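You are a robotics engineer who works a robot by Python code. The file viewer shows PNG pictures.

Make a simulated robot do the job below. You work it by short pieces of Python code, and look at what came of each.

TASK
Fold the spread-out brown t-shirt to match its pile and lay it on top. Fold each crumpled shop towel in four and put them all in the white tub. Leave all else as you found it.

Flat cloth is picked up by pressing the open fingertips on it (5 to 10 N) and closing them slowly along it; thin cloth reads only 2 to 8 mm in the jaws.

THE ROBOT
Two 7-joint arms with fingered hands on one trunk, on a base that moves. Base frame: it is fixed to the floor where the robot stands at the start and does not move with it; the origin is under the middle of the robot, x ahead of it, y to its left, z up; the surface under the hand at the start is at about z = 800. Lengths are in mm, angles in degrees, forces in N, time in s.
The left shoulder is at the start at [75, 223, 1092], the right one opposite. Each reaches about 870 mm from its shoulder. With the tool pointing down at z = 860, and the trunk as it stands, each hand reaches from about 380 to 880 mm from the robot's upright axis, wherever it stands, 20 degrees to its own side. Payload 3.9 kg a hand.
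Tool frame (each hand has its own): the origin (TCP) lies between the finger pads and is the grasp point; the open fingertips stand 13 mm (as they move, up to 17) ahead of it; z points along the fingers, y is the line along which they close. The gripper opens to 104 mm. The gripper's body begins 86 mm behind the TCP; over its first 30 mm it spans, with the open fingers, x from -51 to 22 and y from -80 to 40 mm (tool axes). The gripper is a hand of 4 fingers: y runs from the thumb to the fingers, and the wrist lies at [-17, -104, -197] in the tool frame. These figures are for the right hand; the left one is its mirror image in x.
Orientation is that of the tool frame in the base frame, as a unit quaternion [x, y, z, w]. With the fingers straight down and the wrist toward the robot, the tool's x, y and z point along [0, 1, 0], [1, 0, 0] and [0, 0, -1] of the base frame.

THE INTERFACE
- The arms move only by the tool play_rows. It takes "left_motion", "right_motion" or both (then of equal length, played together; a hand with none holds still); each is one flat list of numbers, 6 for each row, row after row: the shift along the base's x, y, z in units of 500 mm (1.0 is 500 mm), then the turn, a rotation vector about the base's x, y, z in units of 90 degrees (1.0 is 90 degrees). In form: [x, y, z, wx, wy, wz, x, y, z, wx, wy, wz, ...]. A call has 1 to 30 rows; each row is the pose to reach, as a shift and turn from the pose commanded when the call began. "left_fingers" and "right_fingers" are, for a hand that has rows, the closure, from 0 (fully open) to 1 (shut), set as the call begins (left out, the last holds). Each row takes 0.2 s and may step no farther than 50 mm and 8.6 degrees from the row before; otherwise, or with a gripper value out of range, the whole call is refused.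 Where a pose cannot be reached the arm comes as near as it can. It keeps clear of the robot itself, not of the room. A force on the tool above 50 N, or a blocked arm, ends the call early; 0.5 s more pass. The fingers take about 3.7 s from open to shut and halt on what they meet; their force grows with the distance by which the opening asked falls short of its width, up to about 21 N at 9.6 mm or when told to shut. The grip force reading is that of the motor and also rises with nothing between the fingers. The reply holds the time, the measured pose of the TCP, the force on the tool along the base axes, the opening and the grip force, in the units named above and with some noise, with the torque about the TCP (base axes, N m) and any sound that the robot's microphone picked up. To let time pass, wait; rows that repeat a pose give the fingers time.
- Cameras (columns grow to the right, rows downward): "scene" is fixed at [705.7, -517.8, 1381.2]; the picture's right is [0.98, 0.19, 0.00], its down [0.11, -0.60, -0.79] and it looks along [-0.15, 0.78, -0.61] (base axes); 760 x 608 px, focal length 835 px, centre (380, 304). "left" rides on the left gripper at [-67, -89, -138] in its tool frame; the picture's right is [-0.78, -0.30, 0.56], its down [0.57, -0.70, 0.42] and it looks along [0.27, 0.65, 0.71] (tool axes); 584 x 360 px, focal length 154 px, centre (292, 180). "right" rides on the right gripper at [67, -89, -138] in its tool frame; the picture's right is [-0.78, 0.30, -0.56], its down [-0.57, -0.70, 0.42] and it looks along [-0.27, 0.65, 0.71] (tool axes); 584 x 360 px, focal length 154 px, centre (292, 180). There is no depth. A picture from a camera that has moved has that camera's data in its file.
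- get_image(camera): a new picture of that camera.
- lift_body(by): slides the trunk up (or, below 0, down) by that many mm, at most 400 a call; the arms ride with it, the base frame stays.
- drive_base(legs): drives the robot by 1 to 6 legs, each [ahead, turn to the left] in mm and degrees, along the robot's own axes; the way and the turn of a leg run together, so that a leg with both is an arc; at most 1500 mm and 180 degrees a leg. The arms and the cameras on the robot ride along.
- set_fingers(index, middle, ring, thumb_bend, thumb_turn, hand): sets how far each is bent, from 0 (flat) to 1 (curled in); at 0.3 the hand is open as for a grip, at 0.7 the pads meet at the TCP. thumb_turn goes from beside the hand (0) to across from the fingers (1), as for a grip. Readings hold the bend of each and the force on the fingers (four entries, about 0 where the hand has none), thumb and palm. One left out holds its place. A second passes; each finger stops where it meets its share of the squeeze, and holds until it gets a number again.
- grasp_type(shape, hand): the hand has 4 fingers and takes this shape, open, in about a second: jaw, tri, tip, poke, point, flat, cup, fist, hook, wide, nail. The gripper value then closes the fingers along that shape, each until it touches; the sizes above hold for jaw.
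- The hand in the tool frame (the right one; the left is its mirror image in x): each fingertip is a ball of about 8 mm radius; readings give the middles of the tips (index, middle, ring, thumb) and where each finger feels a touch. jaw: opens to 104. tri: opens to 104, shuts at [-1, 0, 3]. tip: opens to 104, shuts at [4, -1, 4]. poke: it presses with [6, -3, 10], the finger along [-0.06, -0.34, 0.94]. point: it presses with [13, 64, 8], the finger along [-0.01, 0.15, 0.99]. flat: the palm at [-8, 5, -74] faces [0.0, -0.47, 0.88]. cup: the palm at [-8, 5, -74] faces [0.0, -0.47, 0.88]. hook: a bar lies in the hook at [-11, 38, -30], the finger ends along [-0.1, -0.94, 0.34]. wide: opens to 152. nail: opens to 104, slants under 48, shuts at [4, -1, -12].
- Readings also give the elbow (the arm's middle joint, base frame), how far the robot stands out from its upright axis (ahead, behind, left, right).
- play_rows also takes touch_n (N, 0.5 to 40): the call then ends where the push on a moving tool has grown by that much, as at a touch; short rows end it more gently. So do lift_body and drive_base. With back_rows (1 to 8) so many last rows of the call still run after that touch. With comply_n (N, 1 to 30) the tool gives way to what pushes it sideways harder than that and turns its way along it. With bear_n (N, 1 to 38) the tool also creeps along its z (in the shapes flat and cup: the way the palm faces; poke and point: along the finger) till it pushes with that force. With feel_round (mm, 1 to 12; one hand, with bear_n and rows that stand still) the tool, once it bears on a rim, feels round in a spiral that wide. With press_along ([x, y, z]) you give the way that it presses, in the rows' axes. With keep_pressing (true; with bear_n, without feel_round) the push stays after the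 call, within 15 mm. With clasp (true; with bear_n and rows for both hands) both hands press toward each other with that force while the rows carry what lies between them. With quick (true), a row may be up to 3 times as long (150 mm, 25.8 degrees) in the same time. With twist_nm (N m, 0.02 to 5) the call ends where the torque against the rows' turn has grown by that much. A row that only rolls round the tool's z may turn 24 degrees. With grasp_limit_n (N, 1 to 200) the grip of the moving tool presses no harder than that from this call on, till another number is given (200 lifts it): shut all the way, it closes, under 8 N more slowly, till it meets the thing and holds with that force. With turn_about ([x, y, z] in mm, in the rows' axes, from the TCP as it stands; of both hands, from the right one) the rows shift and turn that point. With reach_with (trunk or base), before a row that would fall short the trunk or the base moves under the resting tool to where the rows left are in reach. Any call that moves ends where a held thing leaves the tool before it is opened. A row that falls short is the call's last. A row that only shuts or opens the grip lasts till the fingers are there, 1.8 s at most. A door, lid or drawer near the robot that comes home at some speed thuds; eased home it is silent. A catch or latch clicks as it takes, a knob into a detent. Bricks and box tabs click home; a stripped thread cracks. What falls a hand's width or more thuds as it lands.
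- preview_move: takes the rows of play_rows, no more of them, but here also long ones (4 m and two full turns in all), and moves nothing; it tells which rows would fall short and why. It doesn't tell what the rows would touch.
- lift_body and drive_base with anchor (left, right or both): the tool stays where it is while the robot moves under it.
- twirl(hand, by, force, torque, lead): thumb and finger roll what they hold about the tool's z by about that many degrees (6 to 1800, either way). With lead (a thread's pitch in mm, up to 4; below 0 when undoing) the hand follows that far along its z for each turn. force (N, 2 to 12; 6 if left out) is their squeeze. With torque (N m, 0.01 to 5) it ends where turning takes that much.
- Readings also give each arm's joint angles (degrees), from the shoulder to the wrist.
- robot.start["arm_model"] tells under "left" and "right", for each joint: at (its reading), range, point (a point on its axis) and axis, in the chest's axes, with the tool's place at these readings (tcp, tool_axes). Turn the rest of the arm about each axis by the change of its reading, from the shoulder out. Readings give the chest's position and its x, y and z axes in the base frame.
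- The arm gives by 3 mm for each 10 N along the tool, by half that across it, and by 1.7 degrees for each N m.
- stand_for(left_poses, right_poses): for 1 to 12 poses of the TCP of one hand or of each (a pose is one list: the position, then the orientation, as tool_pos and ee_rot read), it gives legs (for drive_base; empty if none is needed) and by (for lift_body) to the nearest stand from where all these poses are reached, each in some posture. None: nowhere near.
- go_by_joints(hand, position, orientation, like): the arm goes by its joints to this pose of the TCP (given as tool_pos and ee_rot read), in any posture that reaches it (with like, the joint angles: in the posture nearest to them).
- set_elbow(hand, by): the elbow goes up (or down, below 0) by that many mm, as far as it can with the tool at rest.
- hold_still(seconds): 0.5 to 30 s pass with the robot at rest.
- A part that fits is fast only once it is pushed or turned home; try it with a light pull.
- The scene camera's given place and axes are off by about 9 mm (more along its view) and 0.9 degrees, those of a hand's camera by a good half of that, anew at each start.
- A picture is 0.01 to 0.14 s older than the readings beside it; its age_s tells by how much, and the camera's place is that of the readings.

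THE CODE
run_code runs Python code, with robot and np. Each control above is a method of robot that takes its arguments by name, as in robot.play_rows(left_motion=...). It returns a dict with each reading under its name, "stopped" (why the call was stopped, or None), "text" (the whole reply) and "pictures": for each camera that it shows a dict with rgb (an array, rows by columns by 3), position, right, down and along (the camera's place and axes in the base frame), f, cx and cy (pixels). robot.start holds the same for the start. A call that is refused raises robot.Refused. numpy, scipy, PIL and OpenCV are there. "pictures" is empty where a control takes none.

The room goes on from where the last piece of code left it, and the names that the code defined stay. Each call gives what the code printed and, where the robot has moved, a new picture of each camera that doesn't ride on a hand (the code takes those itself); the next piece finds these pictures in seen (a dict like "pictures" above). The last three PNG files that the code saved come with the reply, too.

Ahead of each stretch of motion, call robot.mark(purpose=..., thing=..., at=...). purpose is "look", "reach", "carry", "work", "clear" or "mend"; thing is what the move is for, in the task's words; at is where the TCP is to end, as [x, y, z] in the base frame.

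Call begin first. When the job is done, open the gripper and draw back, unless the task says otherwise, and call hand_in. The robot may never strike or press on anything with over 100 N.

Request:
begin()

```text
The code runs in /workdir/runs/start0.
clock: 0.0
left_tool_pos: [456.0, 231.0, 923.2]
left_ee_rot: [0.71, 0.705, -0.002, -0.002]
left_ft_force: [0.0, 0.0, 0.0]
left_wrist_torque: [0.0, 0.0, 0.0]
left_gripper_width: 103.7
left_grip_force: 0.1
left_shape: jaw
left_bend: [0.3, 0.3, 0.3, 0.3, 0.98]
left_finger forces: [0.1, 0.0, 0.0, 0.1, 0.1, 0.0]
left_fingertips: [[-12.9, 59.2, 2.6], [11.5, 59.5, 4.0], [35.0, 59.6, 0.2], [-0.7, -60.0, 1.2]]
left_joint angles: [12.6, 20.3, -6.0, 143.2, 15.6, -115.2, 23.9]
left_elbow: [166.0, 315.9, 833.0]
right_tool_pos: [491.5, -192.5, 1020.3]
right_ee_rot: [0.706, 0.708, -0.004, -0.001]
right_ft_force: [0.0, 0.0, 0.0]
right_wrist_torque: [0.0, 0.0, 0.0]
right_gripper_width: 103.6
right_grip_force: 0.0
right_shape: jaw
right_bend: [0.3, 0.3, 0.3, 0.3, 0.98]
right_finger forces: [0.1, 0.0, 0.1, 0.0, 0.0, 0.1]
right_fingertips: [[12.0, 58.4, 2.8], [-10.8, 60.1, 3.7], [-34.8, 58.3, 0.1], [0.0, -60.4, 1.3]]
right_joint angles: [38.0, 56.9, -13.9, 138.6, 55.3, -108.8, 57.5]
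right_elbow: [245.1, -441.0, 995.1]
trunk travel left (down, up): [-545.0, 395.0]
robot x, y, heading: [-1.0, 2.2, -0.0]
stands out: [570.0, 240.0, 380.0, 520.0]
chest position: [0.1, 0.0, 1091.8]
chest axes: [[1.0, 0.0, -0.0001], [0.0, 1.0, 0.0], [0.0001, 0.0, 1.0]]
at 0 s; pictures: scene
```

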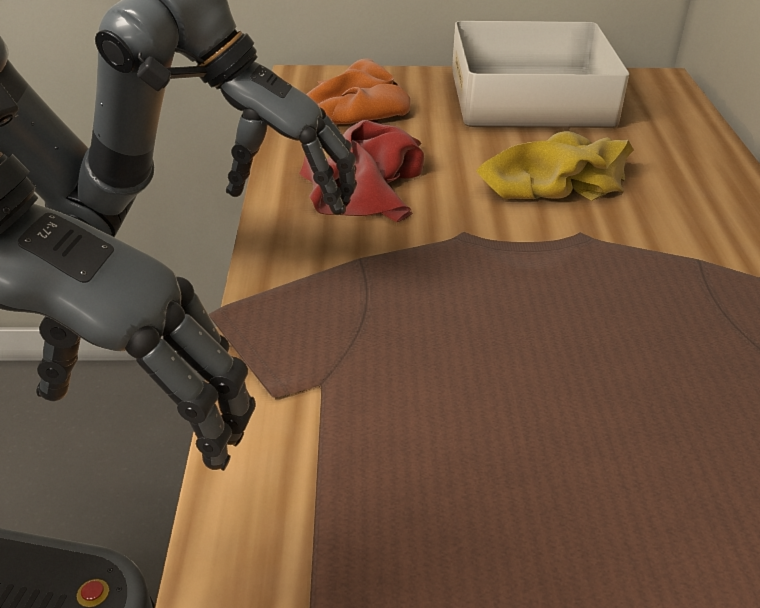

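```python
from PIL import Image
import json
print(robot.start.keys())
for k,v in robot.start.items():
    if k not in('pictures','text'): print(k,v)
def save(p,name,scale=1):
    im=Image.fromarray(np.asarray(p['rgb']).astype(np.uint8))
    if scale!=1: im=im.resize((int(im.width*scale),int(im.height*scale)),Image.LANCZOS)
    im.save(name)
P={}
for c in ['left','right','scene']:
    r=robot.get_image(camera=c)
    p=r['pictures'][c]
    P[c]=p
    print({k:v for k,v in p.items() if k!='rgb'})
    save(p,f'{c}.png',2)
```

```text
dict_keys(['stopped', 'text', 'clock', 'left_tool_pos', 'left_ee_rot', 'left_ft_force', 'left_wrist_torque', 'left_gripper_width', 'left_grip_force', 'left_shape', 'left_bend', 'left_finger forces', 'left_fingertips', 'left_joint angles', 'left_elbow', 'right_tool_pos', 'right_ee_rot', 'right_ft_force', 'right_wrist_torque', 'right_gripper_width', 'right_grip_force', 'right_shape', 'right_bend', 'right_finger forces', 'right_fingertips', 'right_joint angles', 'right_elbow', 'trunk travel left (down, up)', 'robot x, y, heading', 'stands out', 'chest position', 'chest axes', 'pictures', 'arm_model'])
stopped None
clock 0.0
left_tool_pos [456.0, 231.0, 923.2]
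left_ee_rot [0.71, 0.705, -0.002, -0.002]
left_ft_force [0.0, 0.0, 0.0]
left_wrist_torque [0.0, 0.0, 0.0]
left_gripper_width 103.7
left_grip_force 0.1
left_shape jaw
left_bend [0.3, 0.3, 0.3, 0.3, 0.98]
left_finger forces [0.1, 0.0, 0.0, 0.1, 0.1, 0.0]
left_fingertips [[-12.9, 59.2, 2.6], [11.5, 59.5, 4.0], [35.0, 59.6, 0.2], [-0.7, -60.0, 1.2]]
left_joint angles [12.6, 20.3, -6.0, 143.2, 15.6, -115.2, 23.9]
left_elbow [166.0, 315.9, 833.0]
right_tool_pos [491.5, -192.5, 1020.3]
right_ee_rot [0.706, 0.708, -0.004, -0.001]
right_ft_force [0.0, 0.0, 0.0]
right_wrist_torque [0.0, 0.0, 0.0]
right_gripper_width 103.6
right_grip_force 0.0
right_shape jaw
right_bend [0.3, 0.3, 0.3, 0.3, 0.98]
right_finger forces [0.1, 0.0, 0.1, 0.0, 0.0, 0.1]
right_fingertips [[12.0, 58.4, 2.8], [-10.8, 60.1, 3.7], [-34.8, 58.3, 0.1], [0.0, -60.4, 1.3]]
right_joint angles [38.0, 56.9, -13.9, 138.6, 55.3, -108.8, 57.5]
right_elbow [245.1, -441.0, 995.1]
trunk travel left (down, up) [-545.0, 395.0]
robot x, y, heading [-1.0, 2.2, -0.0]
stands out [570.0, 240.0, 380.0, 520.0]
chest position [0.1, 0.0, 1091.8]
chest axes [[1.0, 0.0, -0.0001], [0.0, 1.0, 0.0], [0.0001, 0.0, 1.0]]
arm_model {'left': {'at': [12.61, 20.29, -6.0, 143.25, 15.56, -115.17, 23.89], 'range': [[-66.0, 170.0], [-23.0, 147.0], [-147.0, 147.0], [2.0, 144.0], [-164.0, 164.0], [-115.0, 115.0], [-172.0, 172.0]], 'point': [[69.8, 153.6, 0.1], [74.3, 222.9, 0.5], [93.2, 252.4, -78.8], [166.3, 316.3, -258.9], [237.8, 278.2, -180.0], [352.4, 248.8, 28.6], [385.3, 248.6, -15.5]], 'axis': [[0.0, -0.9553, -0.2955], [0.9759, -0.0645, 0.2086], [-0.2181, -0.3396, 0.9149], [-0.0903, -0.9265, -0.3654], [-0.4067, 0.3692, -0.8356], [-0.3309, -0.9121, -0.2419], [-0.5978, 0.0042, 0.8017]], 'slides': [False, False, False, False, False, False, False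], 'tcp': [455.7, 231.3, -168.5], 'tool_axes': [[0.0067, 1.0, -0.0002], [1.0, -0.0067, -0.0051], [-0.0051, -0.0002, -1.0]]}, 'right': {'at': [37.99, 56.87, -13.87, 138.6, 55.34, -108.84, 57.47], 'range': [[-66.0, 170.0], [-23.0, 147.0], [-147.0, 147.0], [2.0, 144.0], [-164.0, 164.0], [-115.0, 115.0], [-172.0, 172.0]], 'point': [[69.8, -153.5, 0.1], [82.5, -221.7, 4.2], [123.6, -290.2, -29.7], [245.1, -440.5, -96.8], [296.8, -361.5, -34.6], [387.9, -208.5, 126.0], [420.8, -208.6, 81.8]], 'axis': [[0.0, -0.9553, 0.2955], [-0.788, -0.1819, -0.5881], [0.4738, -0.7892, -0.3907], [-0.1927, -0.5258, 0.8285], [0.2129, 0.8018, 0.5584], [0.6783, -0.5326, 0.5062], [0.5968, -0.0024, -0.8024]], 'slides': [False, False, False, False, False, False, False], 'tcp': [491.1, -192.4, -71.3], 'tool_axes': [[-0.0034, 1.0, -0.0056], [1.0, 0.0034, -0.0062], [-0.0062, -0.0056, -1.0]]}}
{'position': array([ 366.9,  164.4, 1061.5]), 'right': array([-0.3041, -0.7735, -0.5561]), 'down': array([-0.6993,  0.5777, -0.421 ]), 'along': array([ 0.647 ,  0.2609, -0.7165]), 'f': 153.9, 'cx': 292.0, 'cy': 180.0, 'age_s': 0.049}
{'position': array([ 403.3, -124.7, 1157.1]), 'right': array([ 0.3022, -0.7718,  0.5594]), 'down': array([-0.7018, -0.5772, -0.4174]), 'along': array([ 0.6452, -0.2665, -0.716 ]), 'f': 153.9, 'cx': 292.0, 'cy': 180.0, 'age_s': 0.032}
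{'position': array([ 705.7, -517.8, 1381.2]), 'right': array([0.9825, 0.1863, 0.    ]), 'down': array([ 0.1142, -0.6019, -0.7904]), 'along': array([-0.1473,  0.7765, -0.6126]), 'f': 835.2, 'cx': 380.0, 'cy': 304.0, 'age_s': 0.045}
at 0 s; pictures: left.png, right.png, scene.png
```

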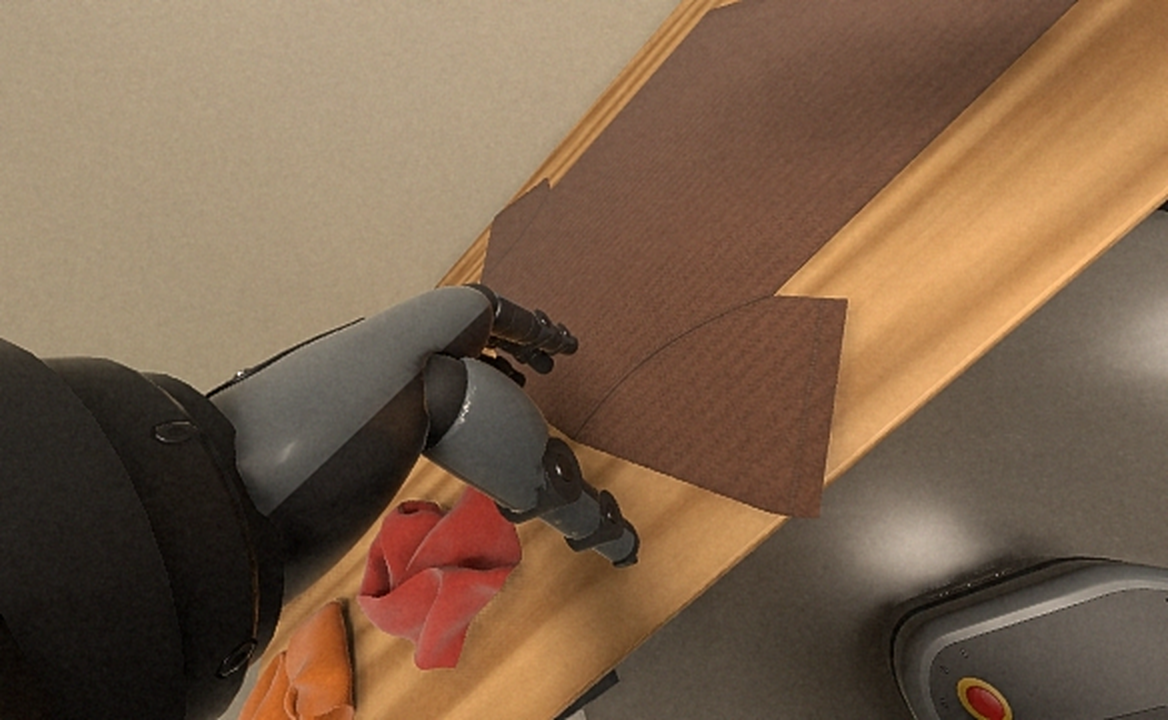

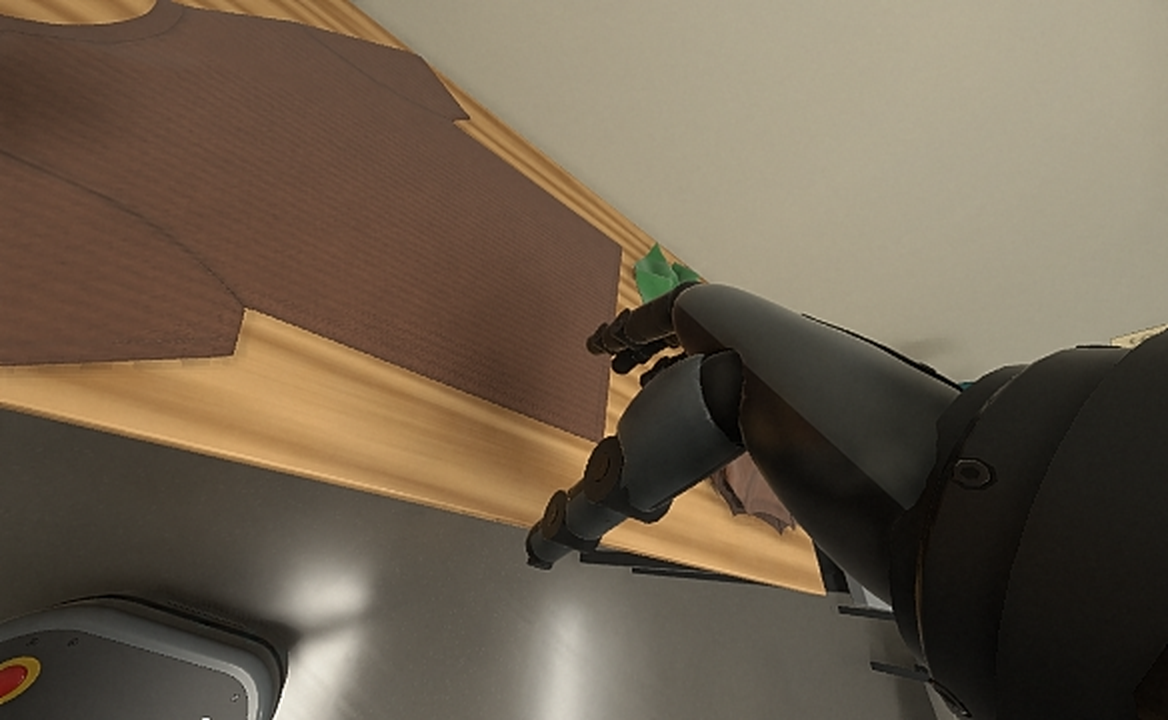

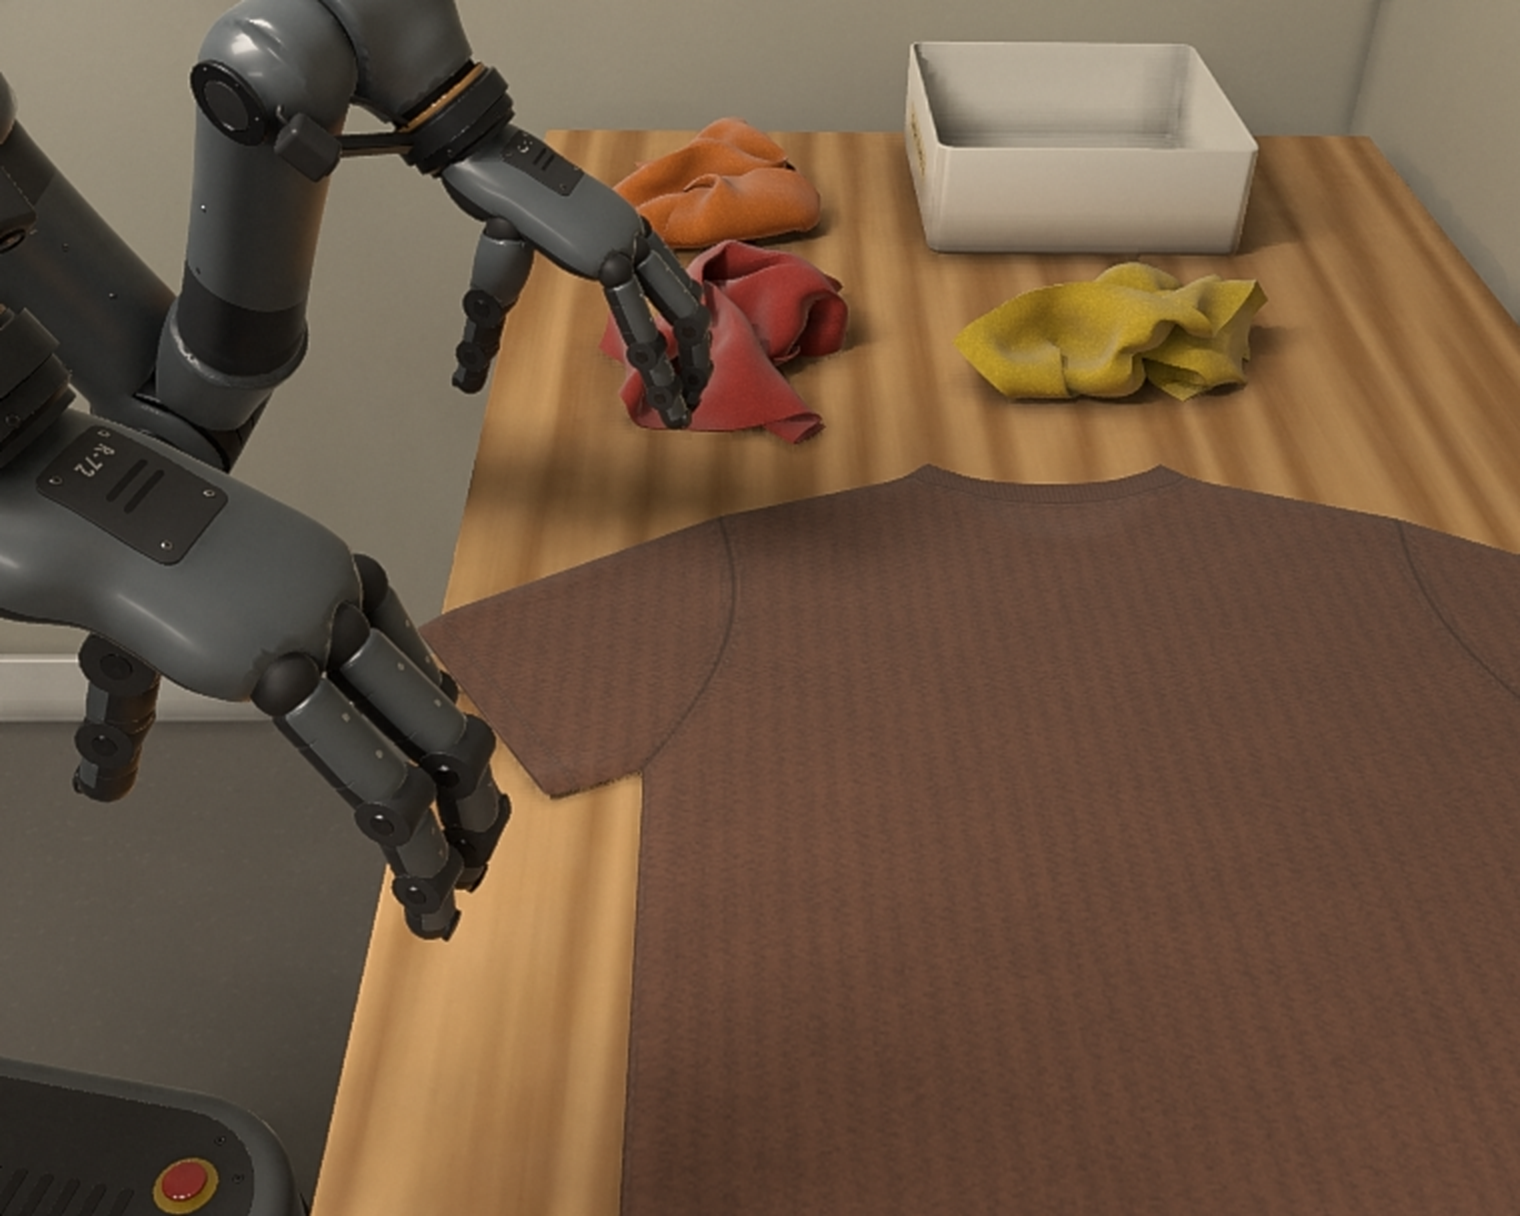

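```python
import cv2
from scipy.spatial.transform import Rotation as Rot
def ray(p,u,v):
    d=np.array(p['along'])+(u-p['cx'])/p['f']*np.array(p['right'])+(v-p['cy'])/p['f']*np.array(p['down'])
    return d
def bp(p,u,v,z=800):
    d=ray(p,u,v); o=np.array(p['position'])
    return o+d*(z-o[2])/d[2]
def proj(p,X):
    X=np.asarray(X,float); d=X-np.array(p['position'])
    zc=d@np.array(p['along'])
    return np.stack([p['cx']+p['f']*(d@np.array(p['right']))/zc,p['cy']+p['f']*(d@np.array(p['down']))/zc],-1),zc
def ortho(p,x0=250,x1=1400,y0=-1200,y1=1100,z=800,s=0.6,grid=True,name=None):
    # image: up = +x, left = +y
    W=int((y1-y0)*s);H=int((x1-x0)*s)
    yy=y1-(np.arange(W)+.5)/s; xx=x1-(np.arange(H)+.5)/s
    X=np.stack(np.broadcast_arrays(xx[:,None],yy[None,:],np.full((1,1),float(z))),-1)
    uv,zc=proj(p,X)
    uv[zc<1]=-100
    im=cv2.remap(np.asarray(p['rgb']).astype(np.uint8),uv[...,0].astype(np.float32),uv[...,1].astype(np.float32),cv2.INTER_CUBIC)
    im=np.ascontiguousarray(im)
    if grid:
        st=100 if s<1.5 else 50
        ov=im.copy()
        for x in range(int(np.ceil(x0/st)*st),int(x1)+1,st):
            r=int((x1-x)*s); cv2.line(ov,(0,r),(W,r),(255,255,255),1)
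        for y in range(int(np.ceil(y0/st)*st),int(y1)+1,st):
            c=int((y1-y)*s); cv2.line(ov,(c,0),(c,H),(255,255,255),1)
        im=cv2.addWeighted(ov,0.3,im,0.7,0)
        for x in range(int(np.ceil(x0/st)*st),int(x1)+1,st):
            r=int((x1-x)*s); cv2.putText(im,str(x),(2,r-2),cv2.FONT_HERSHEY_SIMPLEX,0.4,(0,255,255),1)
        for y in range(int(np.ceil(y0/st)*st),int(y1)+1,st):
            c=int((y1-y)*s); cv2.putText(im,str(y),(c+2,12),cv2.FONT_HERSHEY_SIMPLEX,0.4,(0,255,255),1)
    if name: Image.fromarray(im).save(name)
    return im
for c in P: ortho(P[c],name=f'o_{c}.png')
```

```text
at 0 s; pictures: o_left.png, o_right.png, o_scene.png
```

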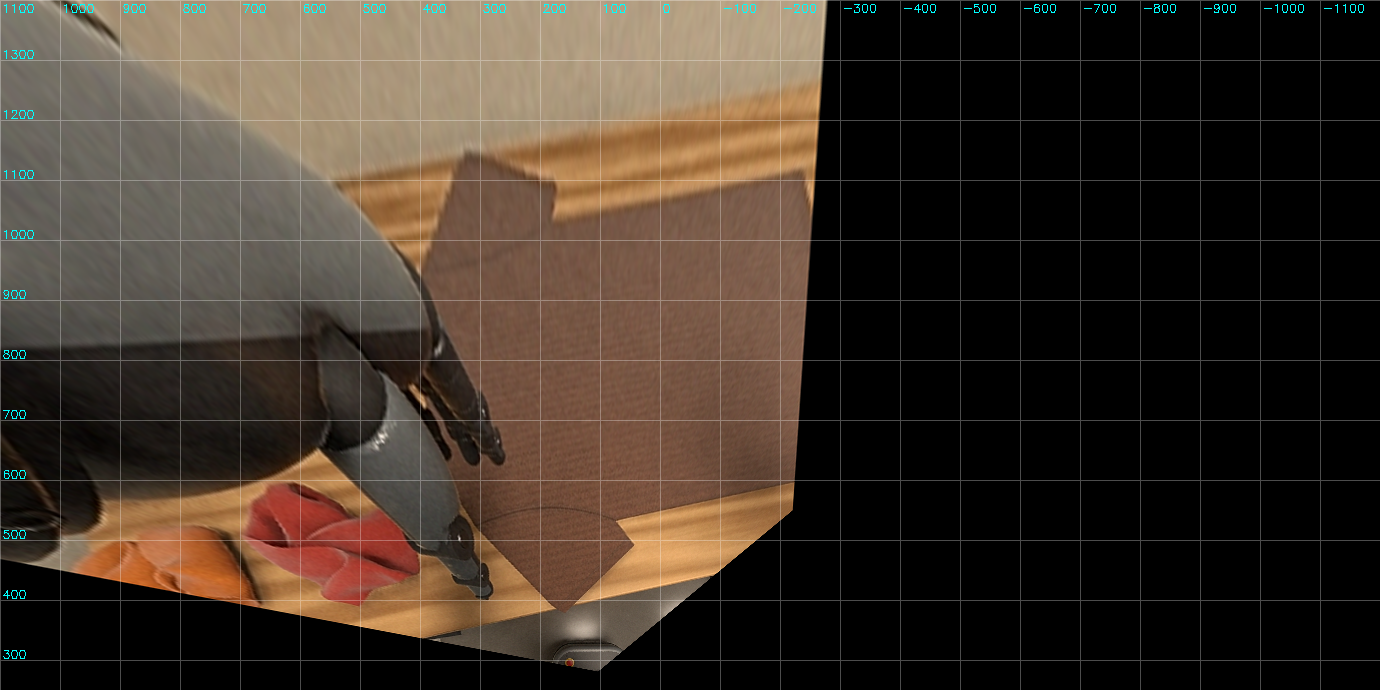

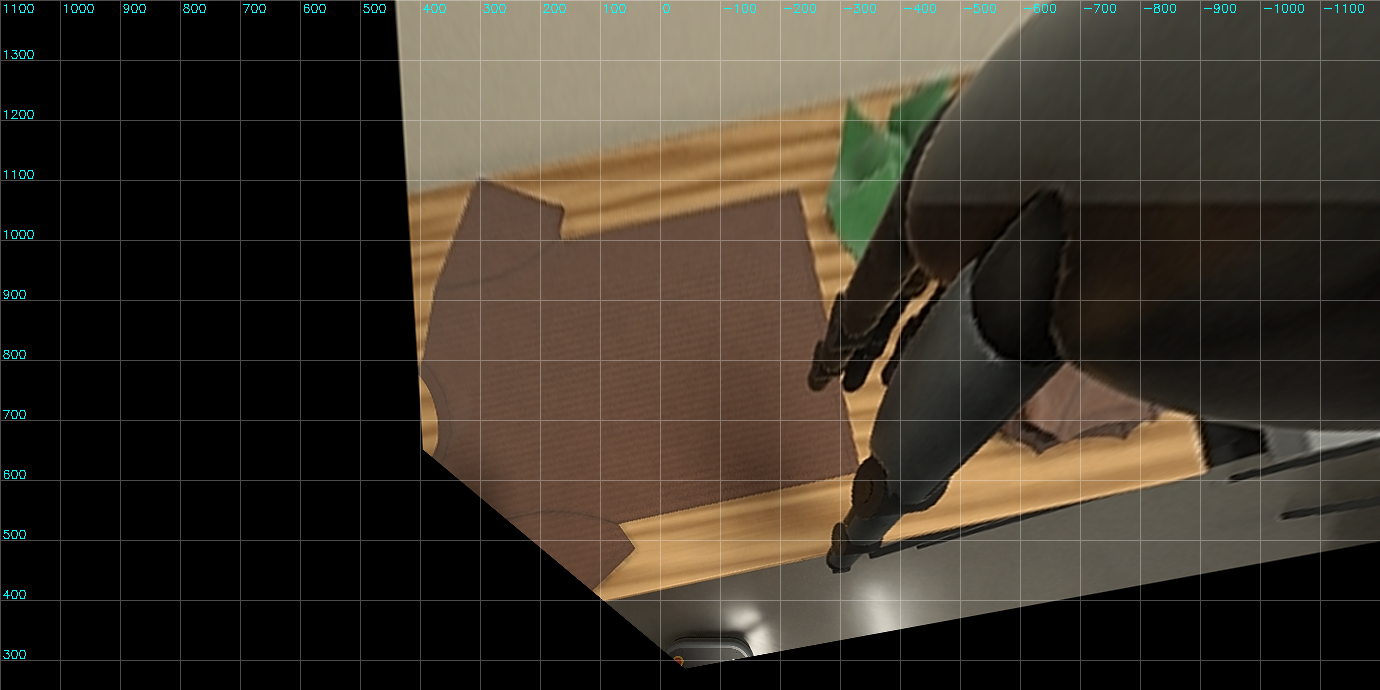

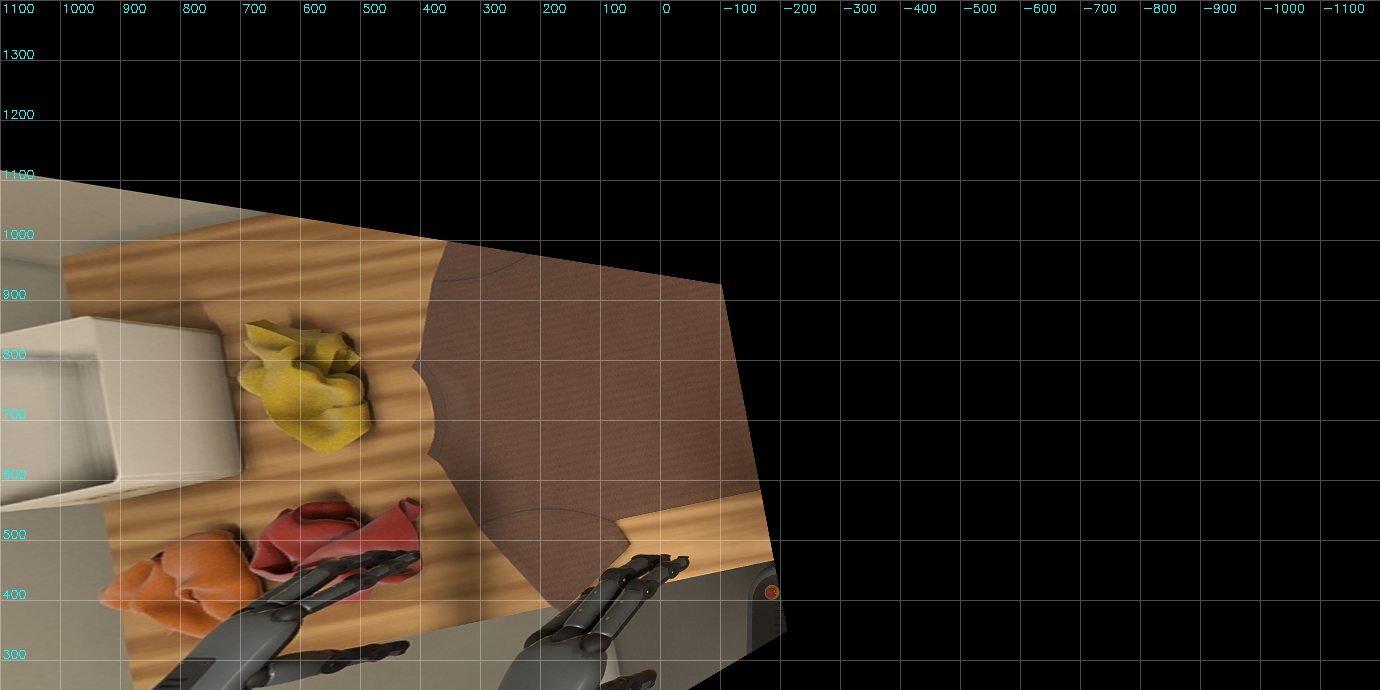

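```python
S={'r':robot.start}
def upd(r):
    if 'left_tool_pos' in r: S['r']=r
    return r
def pos(h): return np.array(S['r'][h+'_tool_pos'],float)
def rot(h): return Rot.from_quat(S['r'][h+'_ee_rot'])
R0=Rot.from_matrix(np.array([[0,1,0],[1,0,0],[0,0,-1]]).T)
def ori(yaw=0,pitch=0,roll=0):
    # yaw about z (left +); pitch>0: fingers point outward (along the hand's heading); roll about heading
    return Rot.from_euler('z',yaw,degrees=True)*Rot.from_euler('x',roll,degrees=True)*Rot.from_euler('y',-pitch,degrees=True)*R0
CMD={h:(pos(h),rot(h)) for h in('left','right')}
def sync(h=None):
    for k in ([h] if h else ['left','right']): CMD[k]=(pos(k),rot(k))
def rows_of(h,poses):
    p0,r0=CMD[h]; out=[]
    for p,r in poses:
        out+=list((np.asarray(p,float)-p0)/500)+list((r*r0.inv()).as_rotvec(degrees=True)/90)
    return [float(x) for x in out]
def seg(a,b,n):
    (p0,r0),(p1,r1)=a,b
    dv=(r1*r0.inv()).as_rotvec()
    return [(np.asarray(p0,float)+(np.asarray(p1,float)-p0)*t,Rot.from_rotvec(dv*t)*r0) for t in np.arange(1,n+1)/n]
def nseg(a,b,step=40,ang=8):
    return max(1,int(np.ceil(max(np.linalg.norm(np.asarray(b[0],float)-a[0])/step,np.degrees((b[1]*a[1].inv()).magnitude())/ang)-1e-9)))
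def brief(r,hs=('left','right')):
    s=f"t={r.get('clock')} stopped={r.get('stopped')}"
    for h in hs:
        s+=f"\n  {h}: pos={r[h+'_tool_pos']} F={r[h+'_ft_force']} w={r[h+'_gripper_width']} gf={r[h+'_grip_force']} ff={r[h+'_finger forces']}"
    print(s)
def play(L=None,R=None,lf=None,rf=None,quiet=False,**kw):
    n=max(len(L or []),len(R or []))
    if L: L=L+[L[-1]]*(n-len(L))
    if R: R=R+[R[-1]]*(n-len(R))
    i=0
    while i<n:
        m=min(30,n-i); a=dict(kw)
        if L: a['left_motion']=rows_of('left',L[i:i+m])
        if R: a['right_motion']=rows_of('right',R[i:i+m])
        if i==0:
            if lf is not None and L: a['left_fingers']=lf
            if rf is not None and R: a['right_fingers']=rf
        r=upd(robot.play_rows(**a))
        for h,Q in(('left',L),('right',R)):
            if Q:
                CMD[h]=(np.asarray(Q[i+m-1][0],float),Q[i+m-1][1])
                if r['stopped'] or 'bear_n' in kw or 'comply_n' in kw or np.linalg.norm(pos(h)-CMD[h][0])>8: sync(h)
        i+=m
        if r['stopped']: break
    if not quiet: brief(r,[h for h,Q in(('left',L),('right',R)) if Q])
    return r
def path(wl=None,wr=None,step=40,ang=8):
    L=[];R=[];a=CMD['left'];b=CMD['right']
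    for i in range(max(len(wl or []),len(wr or []))):
        n=1
        if wl: n=max(n,nseg(a,wl[i],step,ang))
        if wr: n=max(n,nseg(b,wr[i],step,ang))
        if wl: L+=seg(a,wl[i],n); a=(np.asarray(wl[i][0],float),wl[i][1])
        if wr: R+=seg(b,wr[i],n); b=(np.asarray(wr[i][0],float),wr[i][1])
    return (L or None),(R or None)
def preview(L=None,R=None):
    a={}
    if L: a['left_motion']=rows_of('left',L)
    if R: a['right_motion']=rows_of('right',R)
    r=robot.preview_move(**a); print(r['text']); return r
def pic(c,name=None,scale=2):
    p=robot.get_image(camera=c)['pictures'][c]; P[c]=p
    if name: save(p,name,scale)
    return p
L,R=path(None,[([570,-430,1030],ori(-60))])
r=preview(L,R)
print(r.keys())
# base front: triangulate the red button
def tri(obs):
    A=np.zeros((3,3));b=np.zeros(3)
    for p,u,v in obs:
        d=ray(p,u,v);d/=np.linalg.norm(d);M=np.eye(3)-np.outer(d,d);A+=M;b+=M@np.array(p['position'])
    X=np.linalg.solve(A,b)
    return X,[np.round(proj(p,X)[0]-[u,v],1) for p,u,v in obs]
print(tri([(P['left'],491,351),(P['right'],7,340),(P['scene'],92,591)]))
print(tri([(P['left'],388,147.5),(P['right'],122.5,154),(P['scene'],321,386)]))
print(tri([(P['left'],423.5,149.5),(P['right'],117,177.5),(P['scene'],276,399)]))
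```

```text
every row is in reach
right fingertips at the last pose, as now bent (base frame): [[610.0, -475.0, 1027.0], [590.0, -487.0, 1026.0], [569.0, -499.0, 1030.0], [540.0, -378.0, 1029.0]]
dict_keys(['stopped', 'text', 'every row is in reach', 'right fingertips at the last pose, as now bent (base frame)', 'pictures'])
(array([141.29413886, 117.4277552 , 258.63737355]), [array([4.5, 1.9]), array([-3.7, -2.6]), array([-0.2,  4. ])])
(array([529.79539692,  72.30641045, 798.34111621]), [array([-0.2,  0.4]), array([ 0.2, -2.4]), array([-3.4,  2.8])])
(array([490.55556044,  43.66035205, 800.14652383]), [array([-0.2,  0.3]), array([ 0.2, -2.9]), array([-4.3,  3.1])])
at 0 s; pictures: scene
```

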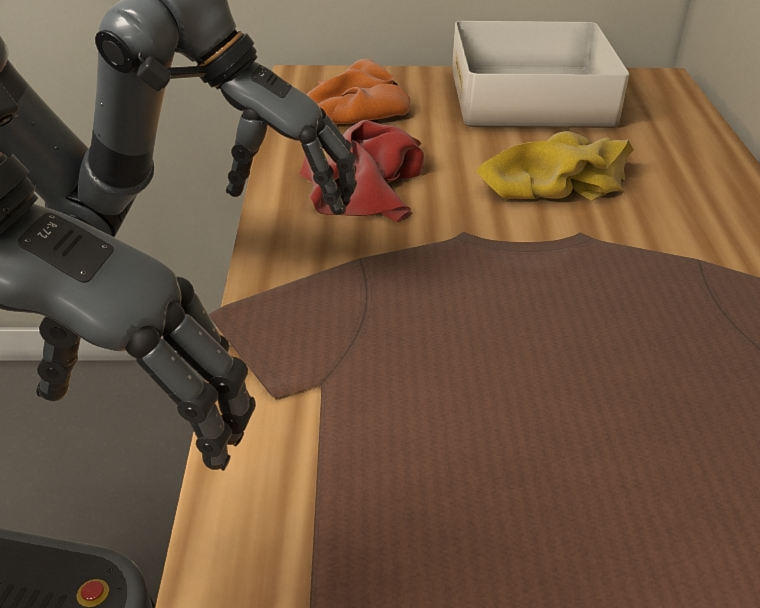

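```python
L,R=path(None,[([550,-540,1020],ori(-65))],step=45)
r=preview(L,R)
robot.mark(purpose='look',thing='pile of t-shirts',at=[550,-540,1020])
r=play(L,R)
p=pic('right','right.png',2.5)
ortho(p,x0=400,x1=1500,y0=-1300,y1=0,s=1.0,name='o_right.png');
```

```text
every row is in reach
right fingertips at the last pose, as now bent (base frame): [[586.0, -588.0, 1017.0], [565.0, -599.0, 1016.0], [543.0, -608.0, 1020.0], [524.0, -486.0, 1019.0]]
t=2.3 stopped=None
  right: pos=[549.8, -540.8, 1019.5] F=[-0.7, 0.8, -1.6] w=103.7 gf=0.1 ff=[0.0, 0.0, 0.1, 0.0, 0.0, 0.1]
at 2 s; pictures: scene, right.png, o_right.png
```

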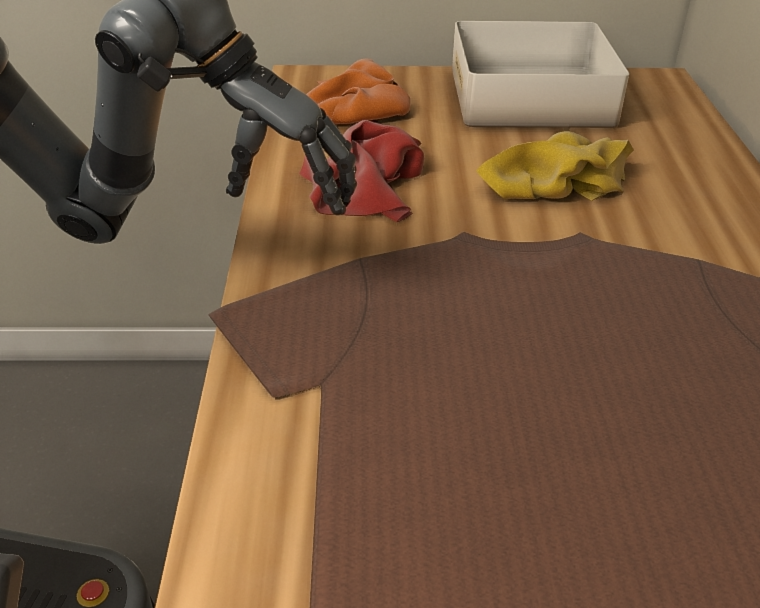

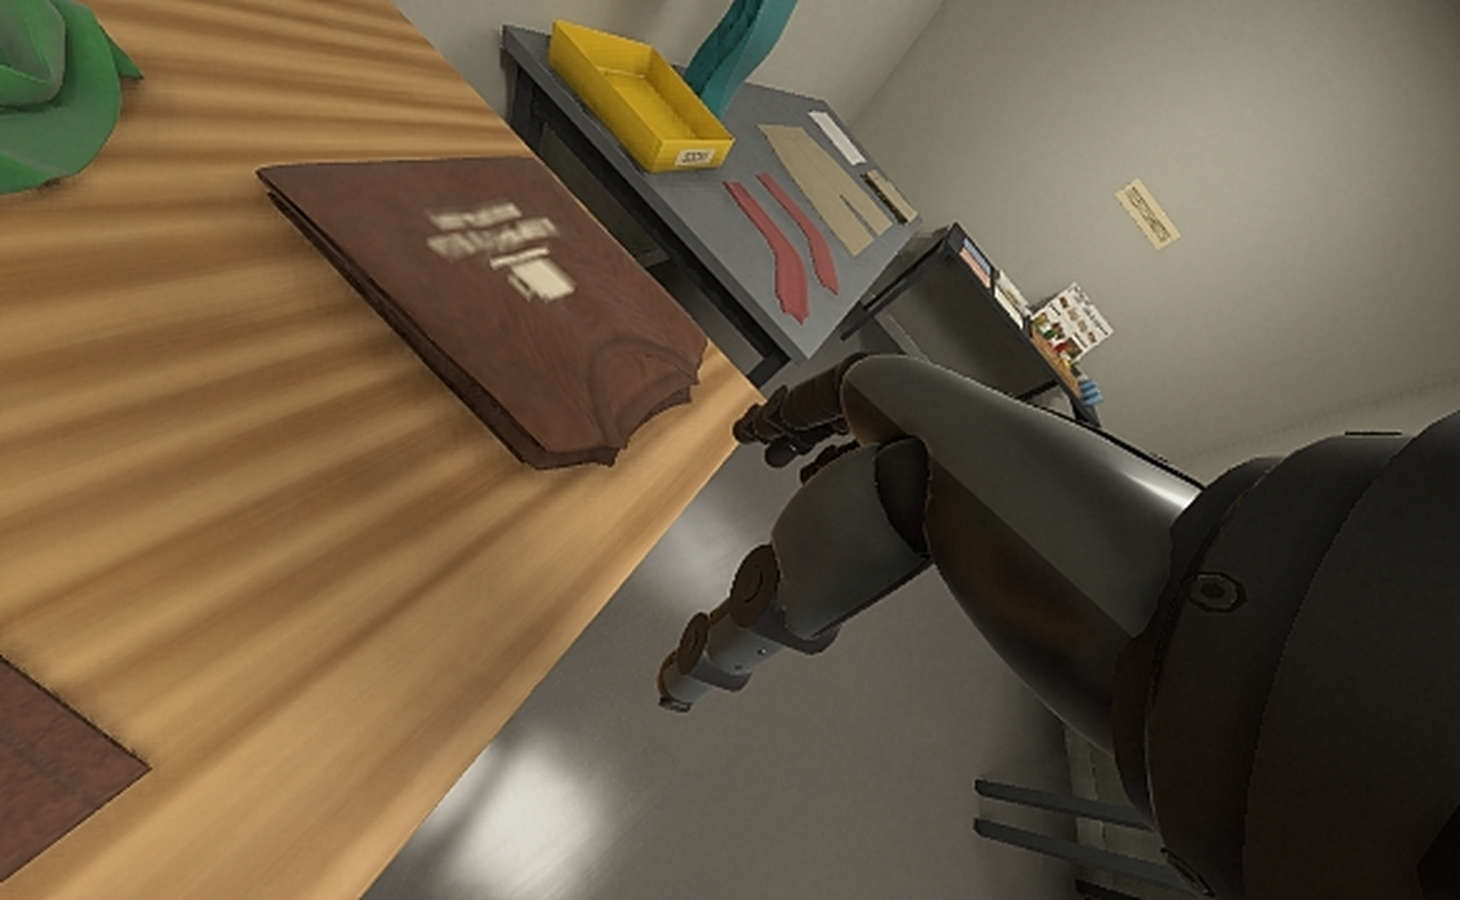

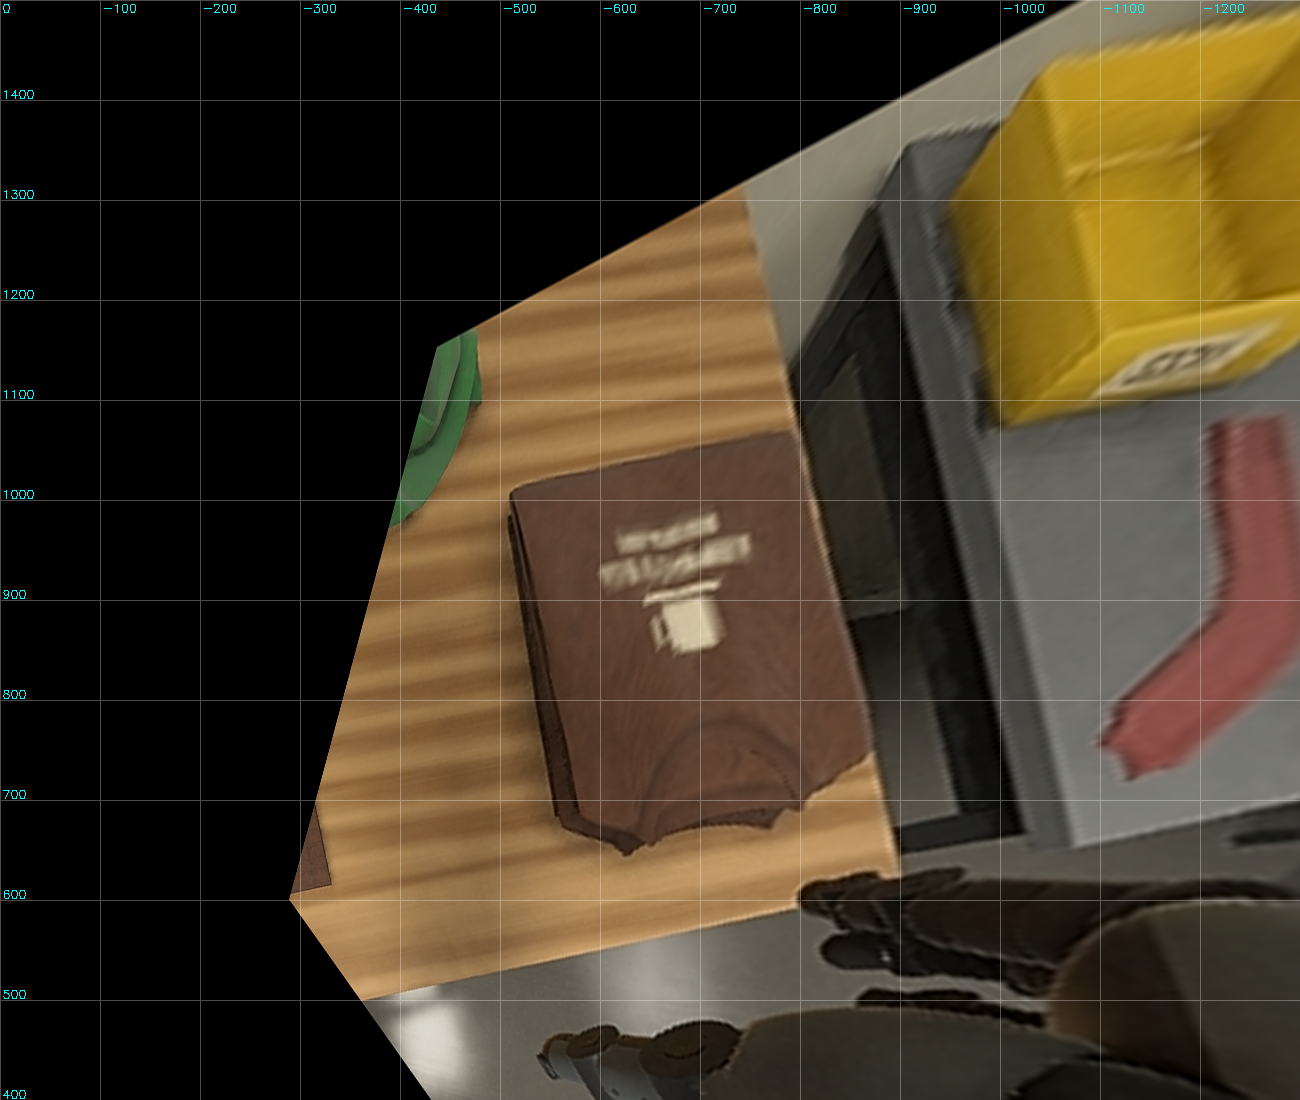

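```python
Ppile=P['right']
def crop(p,u0,v0,u1,v1,sc,name):
    im=Image.fromarray(np.asarray(p['rgb']).astype(np.uint8)).crop((u0,v0,u1,v1))
    im.resize((int(im.width*sc),int(im.height*sc)),Image.BICUBIC).save(name)
def avgpic(c,n=4):
    ps=[robot.get_image(camera=c)['pictures'][c] for _ in range(n)]
    p=dict(ps[-1]); p['rgb']=np.mean([q['rgb'] for q in ps],0); P[c]=p
    return p
Ppile=avgpic('right',6)
crop(Ppile,90,50,310,200,6,'a.png')
crop(Ppile,360,55,500,175,7,'b.png')
TH=12.0
Rz=Rot.from_euler('z',TH,degrees=True)
def W(a,b,z=800): return Rz.apply([a,b,z])
def T(X): return Rz.inv().apply(np.asarray(X,float))
def pT(p):
    q=dict(p)
    for k in('position','right','down','along'): q[k]=T(p[k])
    return q
ortho(pT(Ppile),x0=380,x1=950,y0=-1100,y1=-400,z=825,s=2,name='c.png');
```

```text
at 2 s; pictures: a.png, b.png, c.png
```

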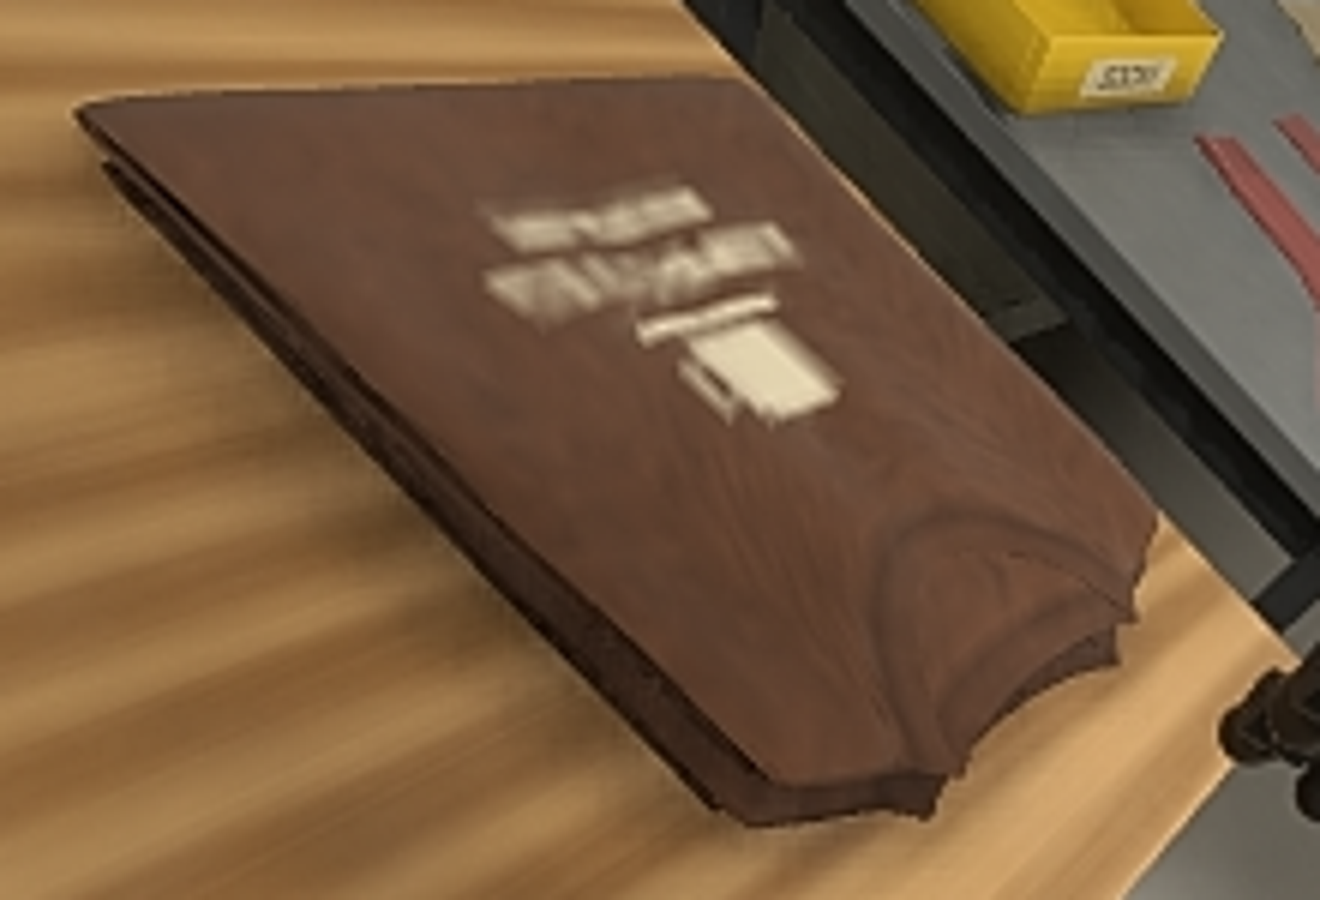

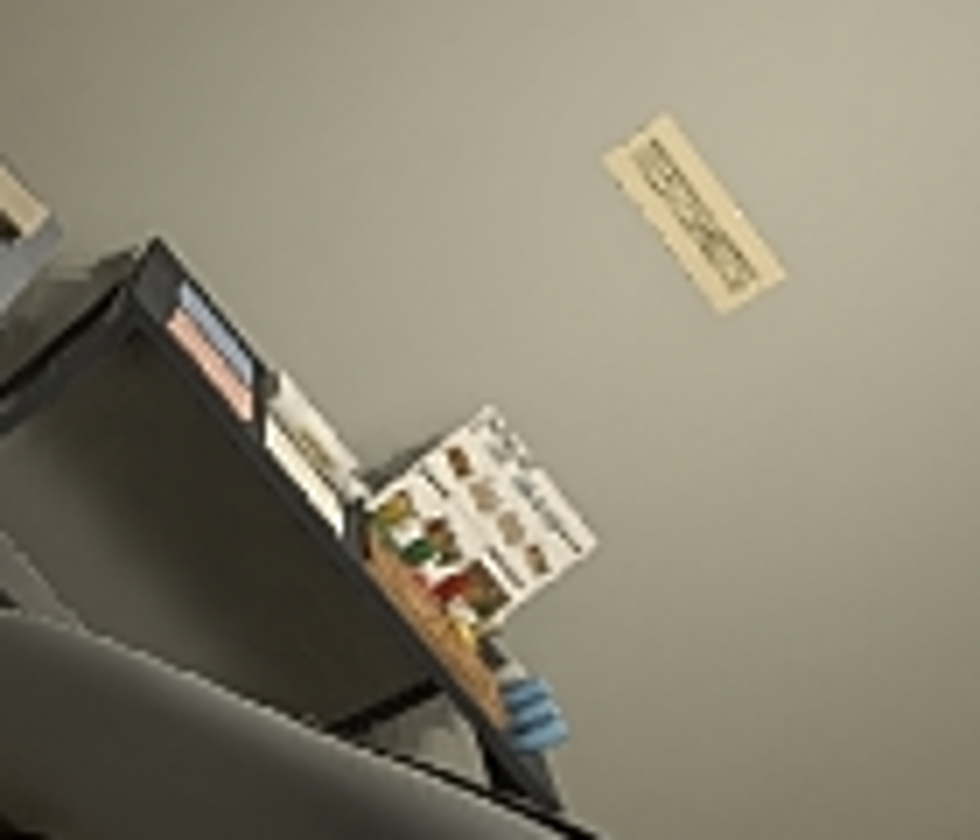

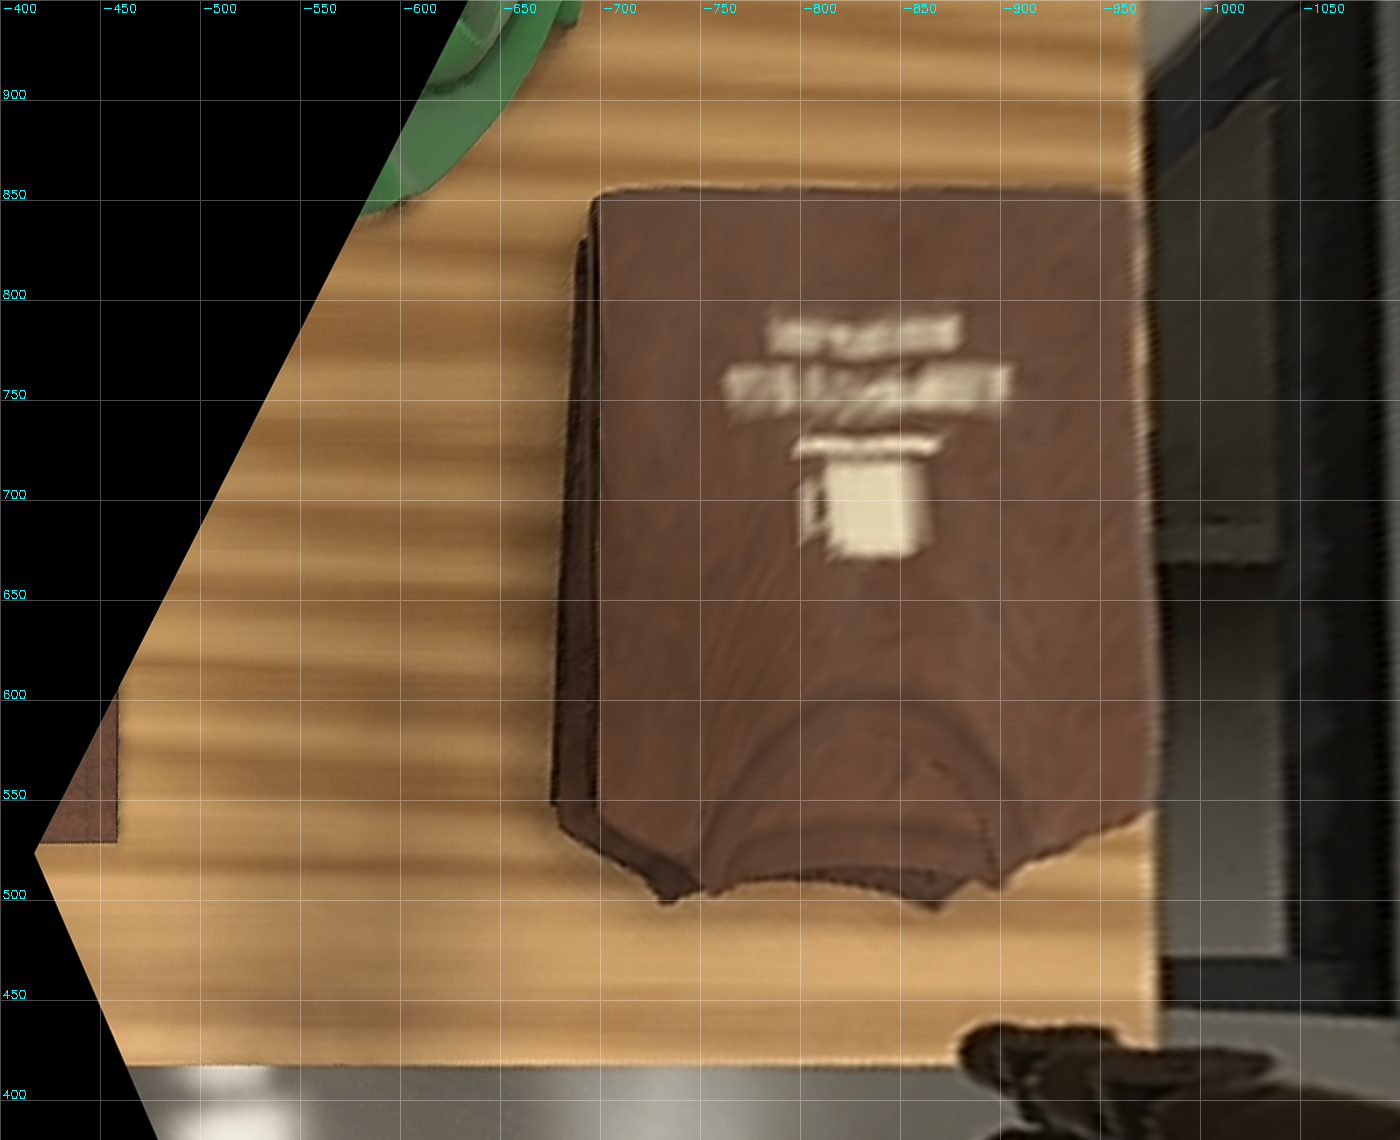

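```python
sc=avgpic('scene',3); lf=avgpic('left',4)
ortho(pT(sc),x0=350,x1=1200,y0=-350,y1=950,s=1.1,name='a.png')
ortho(pT(lf),x0=350,x1=1200,y0=-550,y1=750,s=1.1,name='b.png')
i1=ortho(sc,x0=-100,x1=500,y0=-400,y1=400,z=250,s=0.8); i2=ortho(lf,x0=-100,x1=500,y0=-400,y1=400,z=250,s=0.8)
Image.fromarray(np.hstack([i1,i2])).save('c.png')
# FK / IK
AM=robot.start['arm_model']
def fk(h,q):
    m=AM[h]; R=np.eye(3); t=np.zeros(3); pts=[]
    for i in range(7):
        a=np.array(m['axis'][i]);a=a/np.linalg.norm(a);p=np.array(m['point'][i])
        pts.append(R@p+t)
        Ri=Rot.from_rotvec(a*np.radians(q[i]-m['at'][i])).as_matrix()
        t=t+R@(p-Ri@p); R=R@Ri
    return R@np.array(m['tcp'])+t, R@np.array(m['tool_axes']).T, np.array(pts)
r=S['r']
print(fk('right',r['right_joint angles'])[0]+r['chest position'],r['right_tool_pos'],r['right_joint angles'],r['chest position'])
for h in AM:
    pts=np.array(AM[h]['point']); print(np.linalg.norm(pts[3]-pts[1]),np.linalg.norm(pts[5]-pts[3]))
```

```text
[ 549.7739291  -540.30754093 1020.23708046] [549.8, -540.8, 1019.5] [30.6, 82.1, -12.0, 100.4, 50.8, -102.4, 76.8] [0.3, -0.1, 1090.4]
290.6474152646123 349.0640485641568
290.7115408785829 351.9313569433676
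at 2 s; pictures: a.png, b.png, c.png
```

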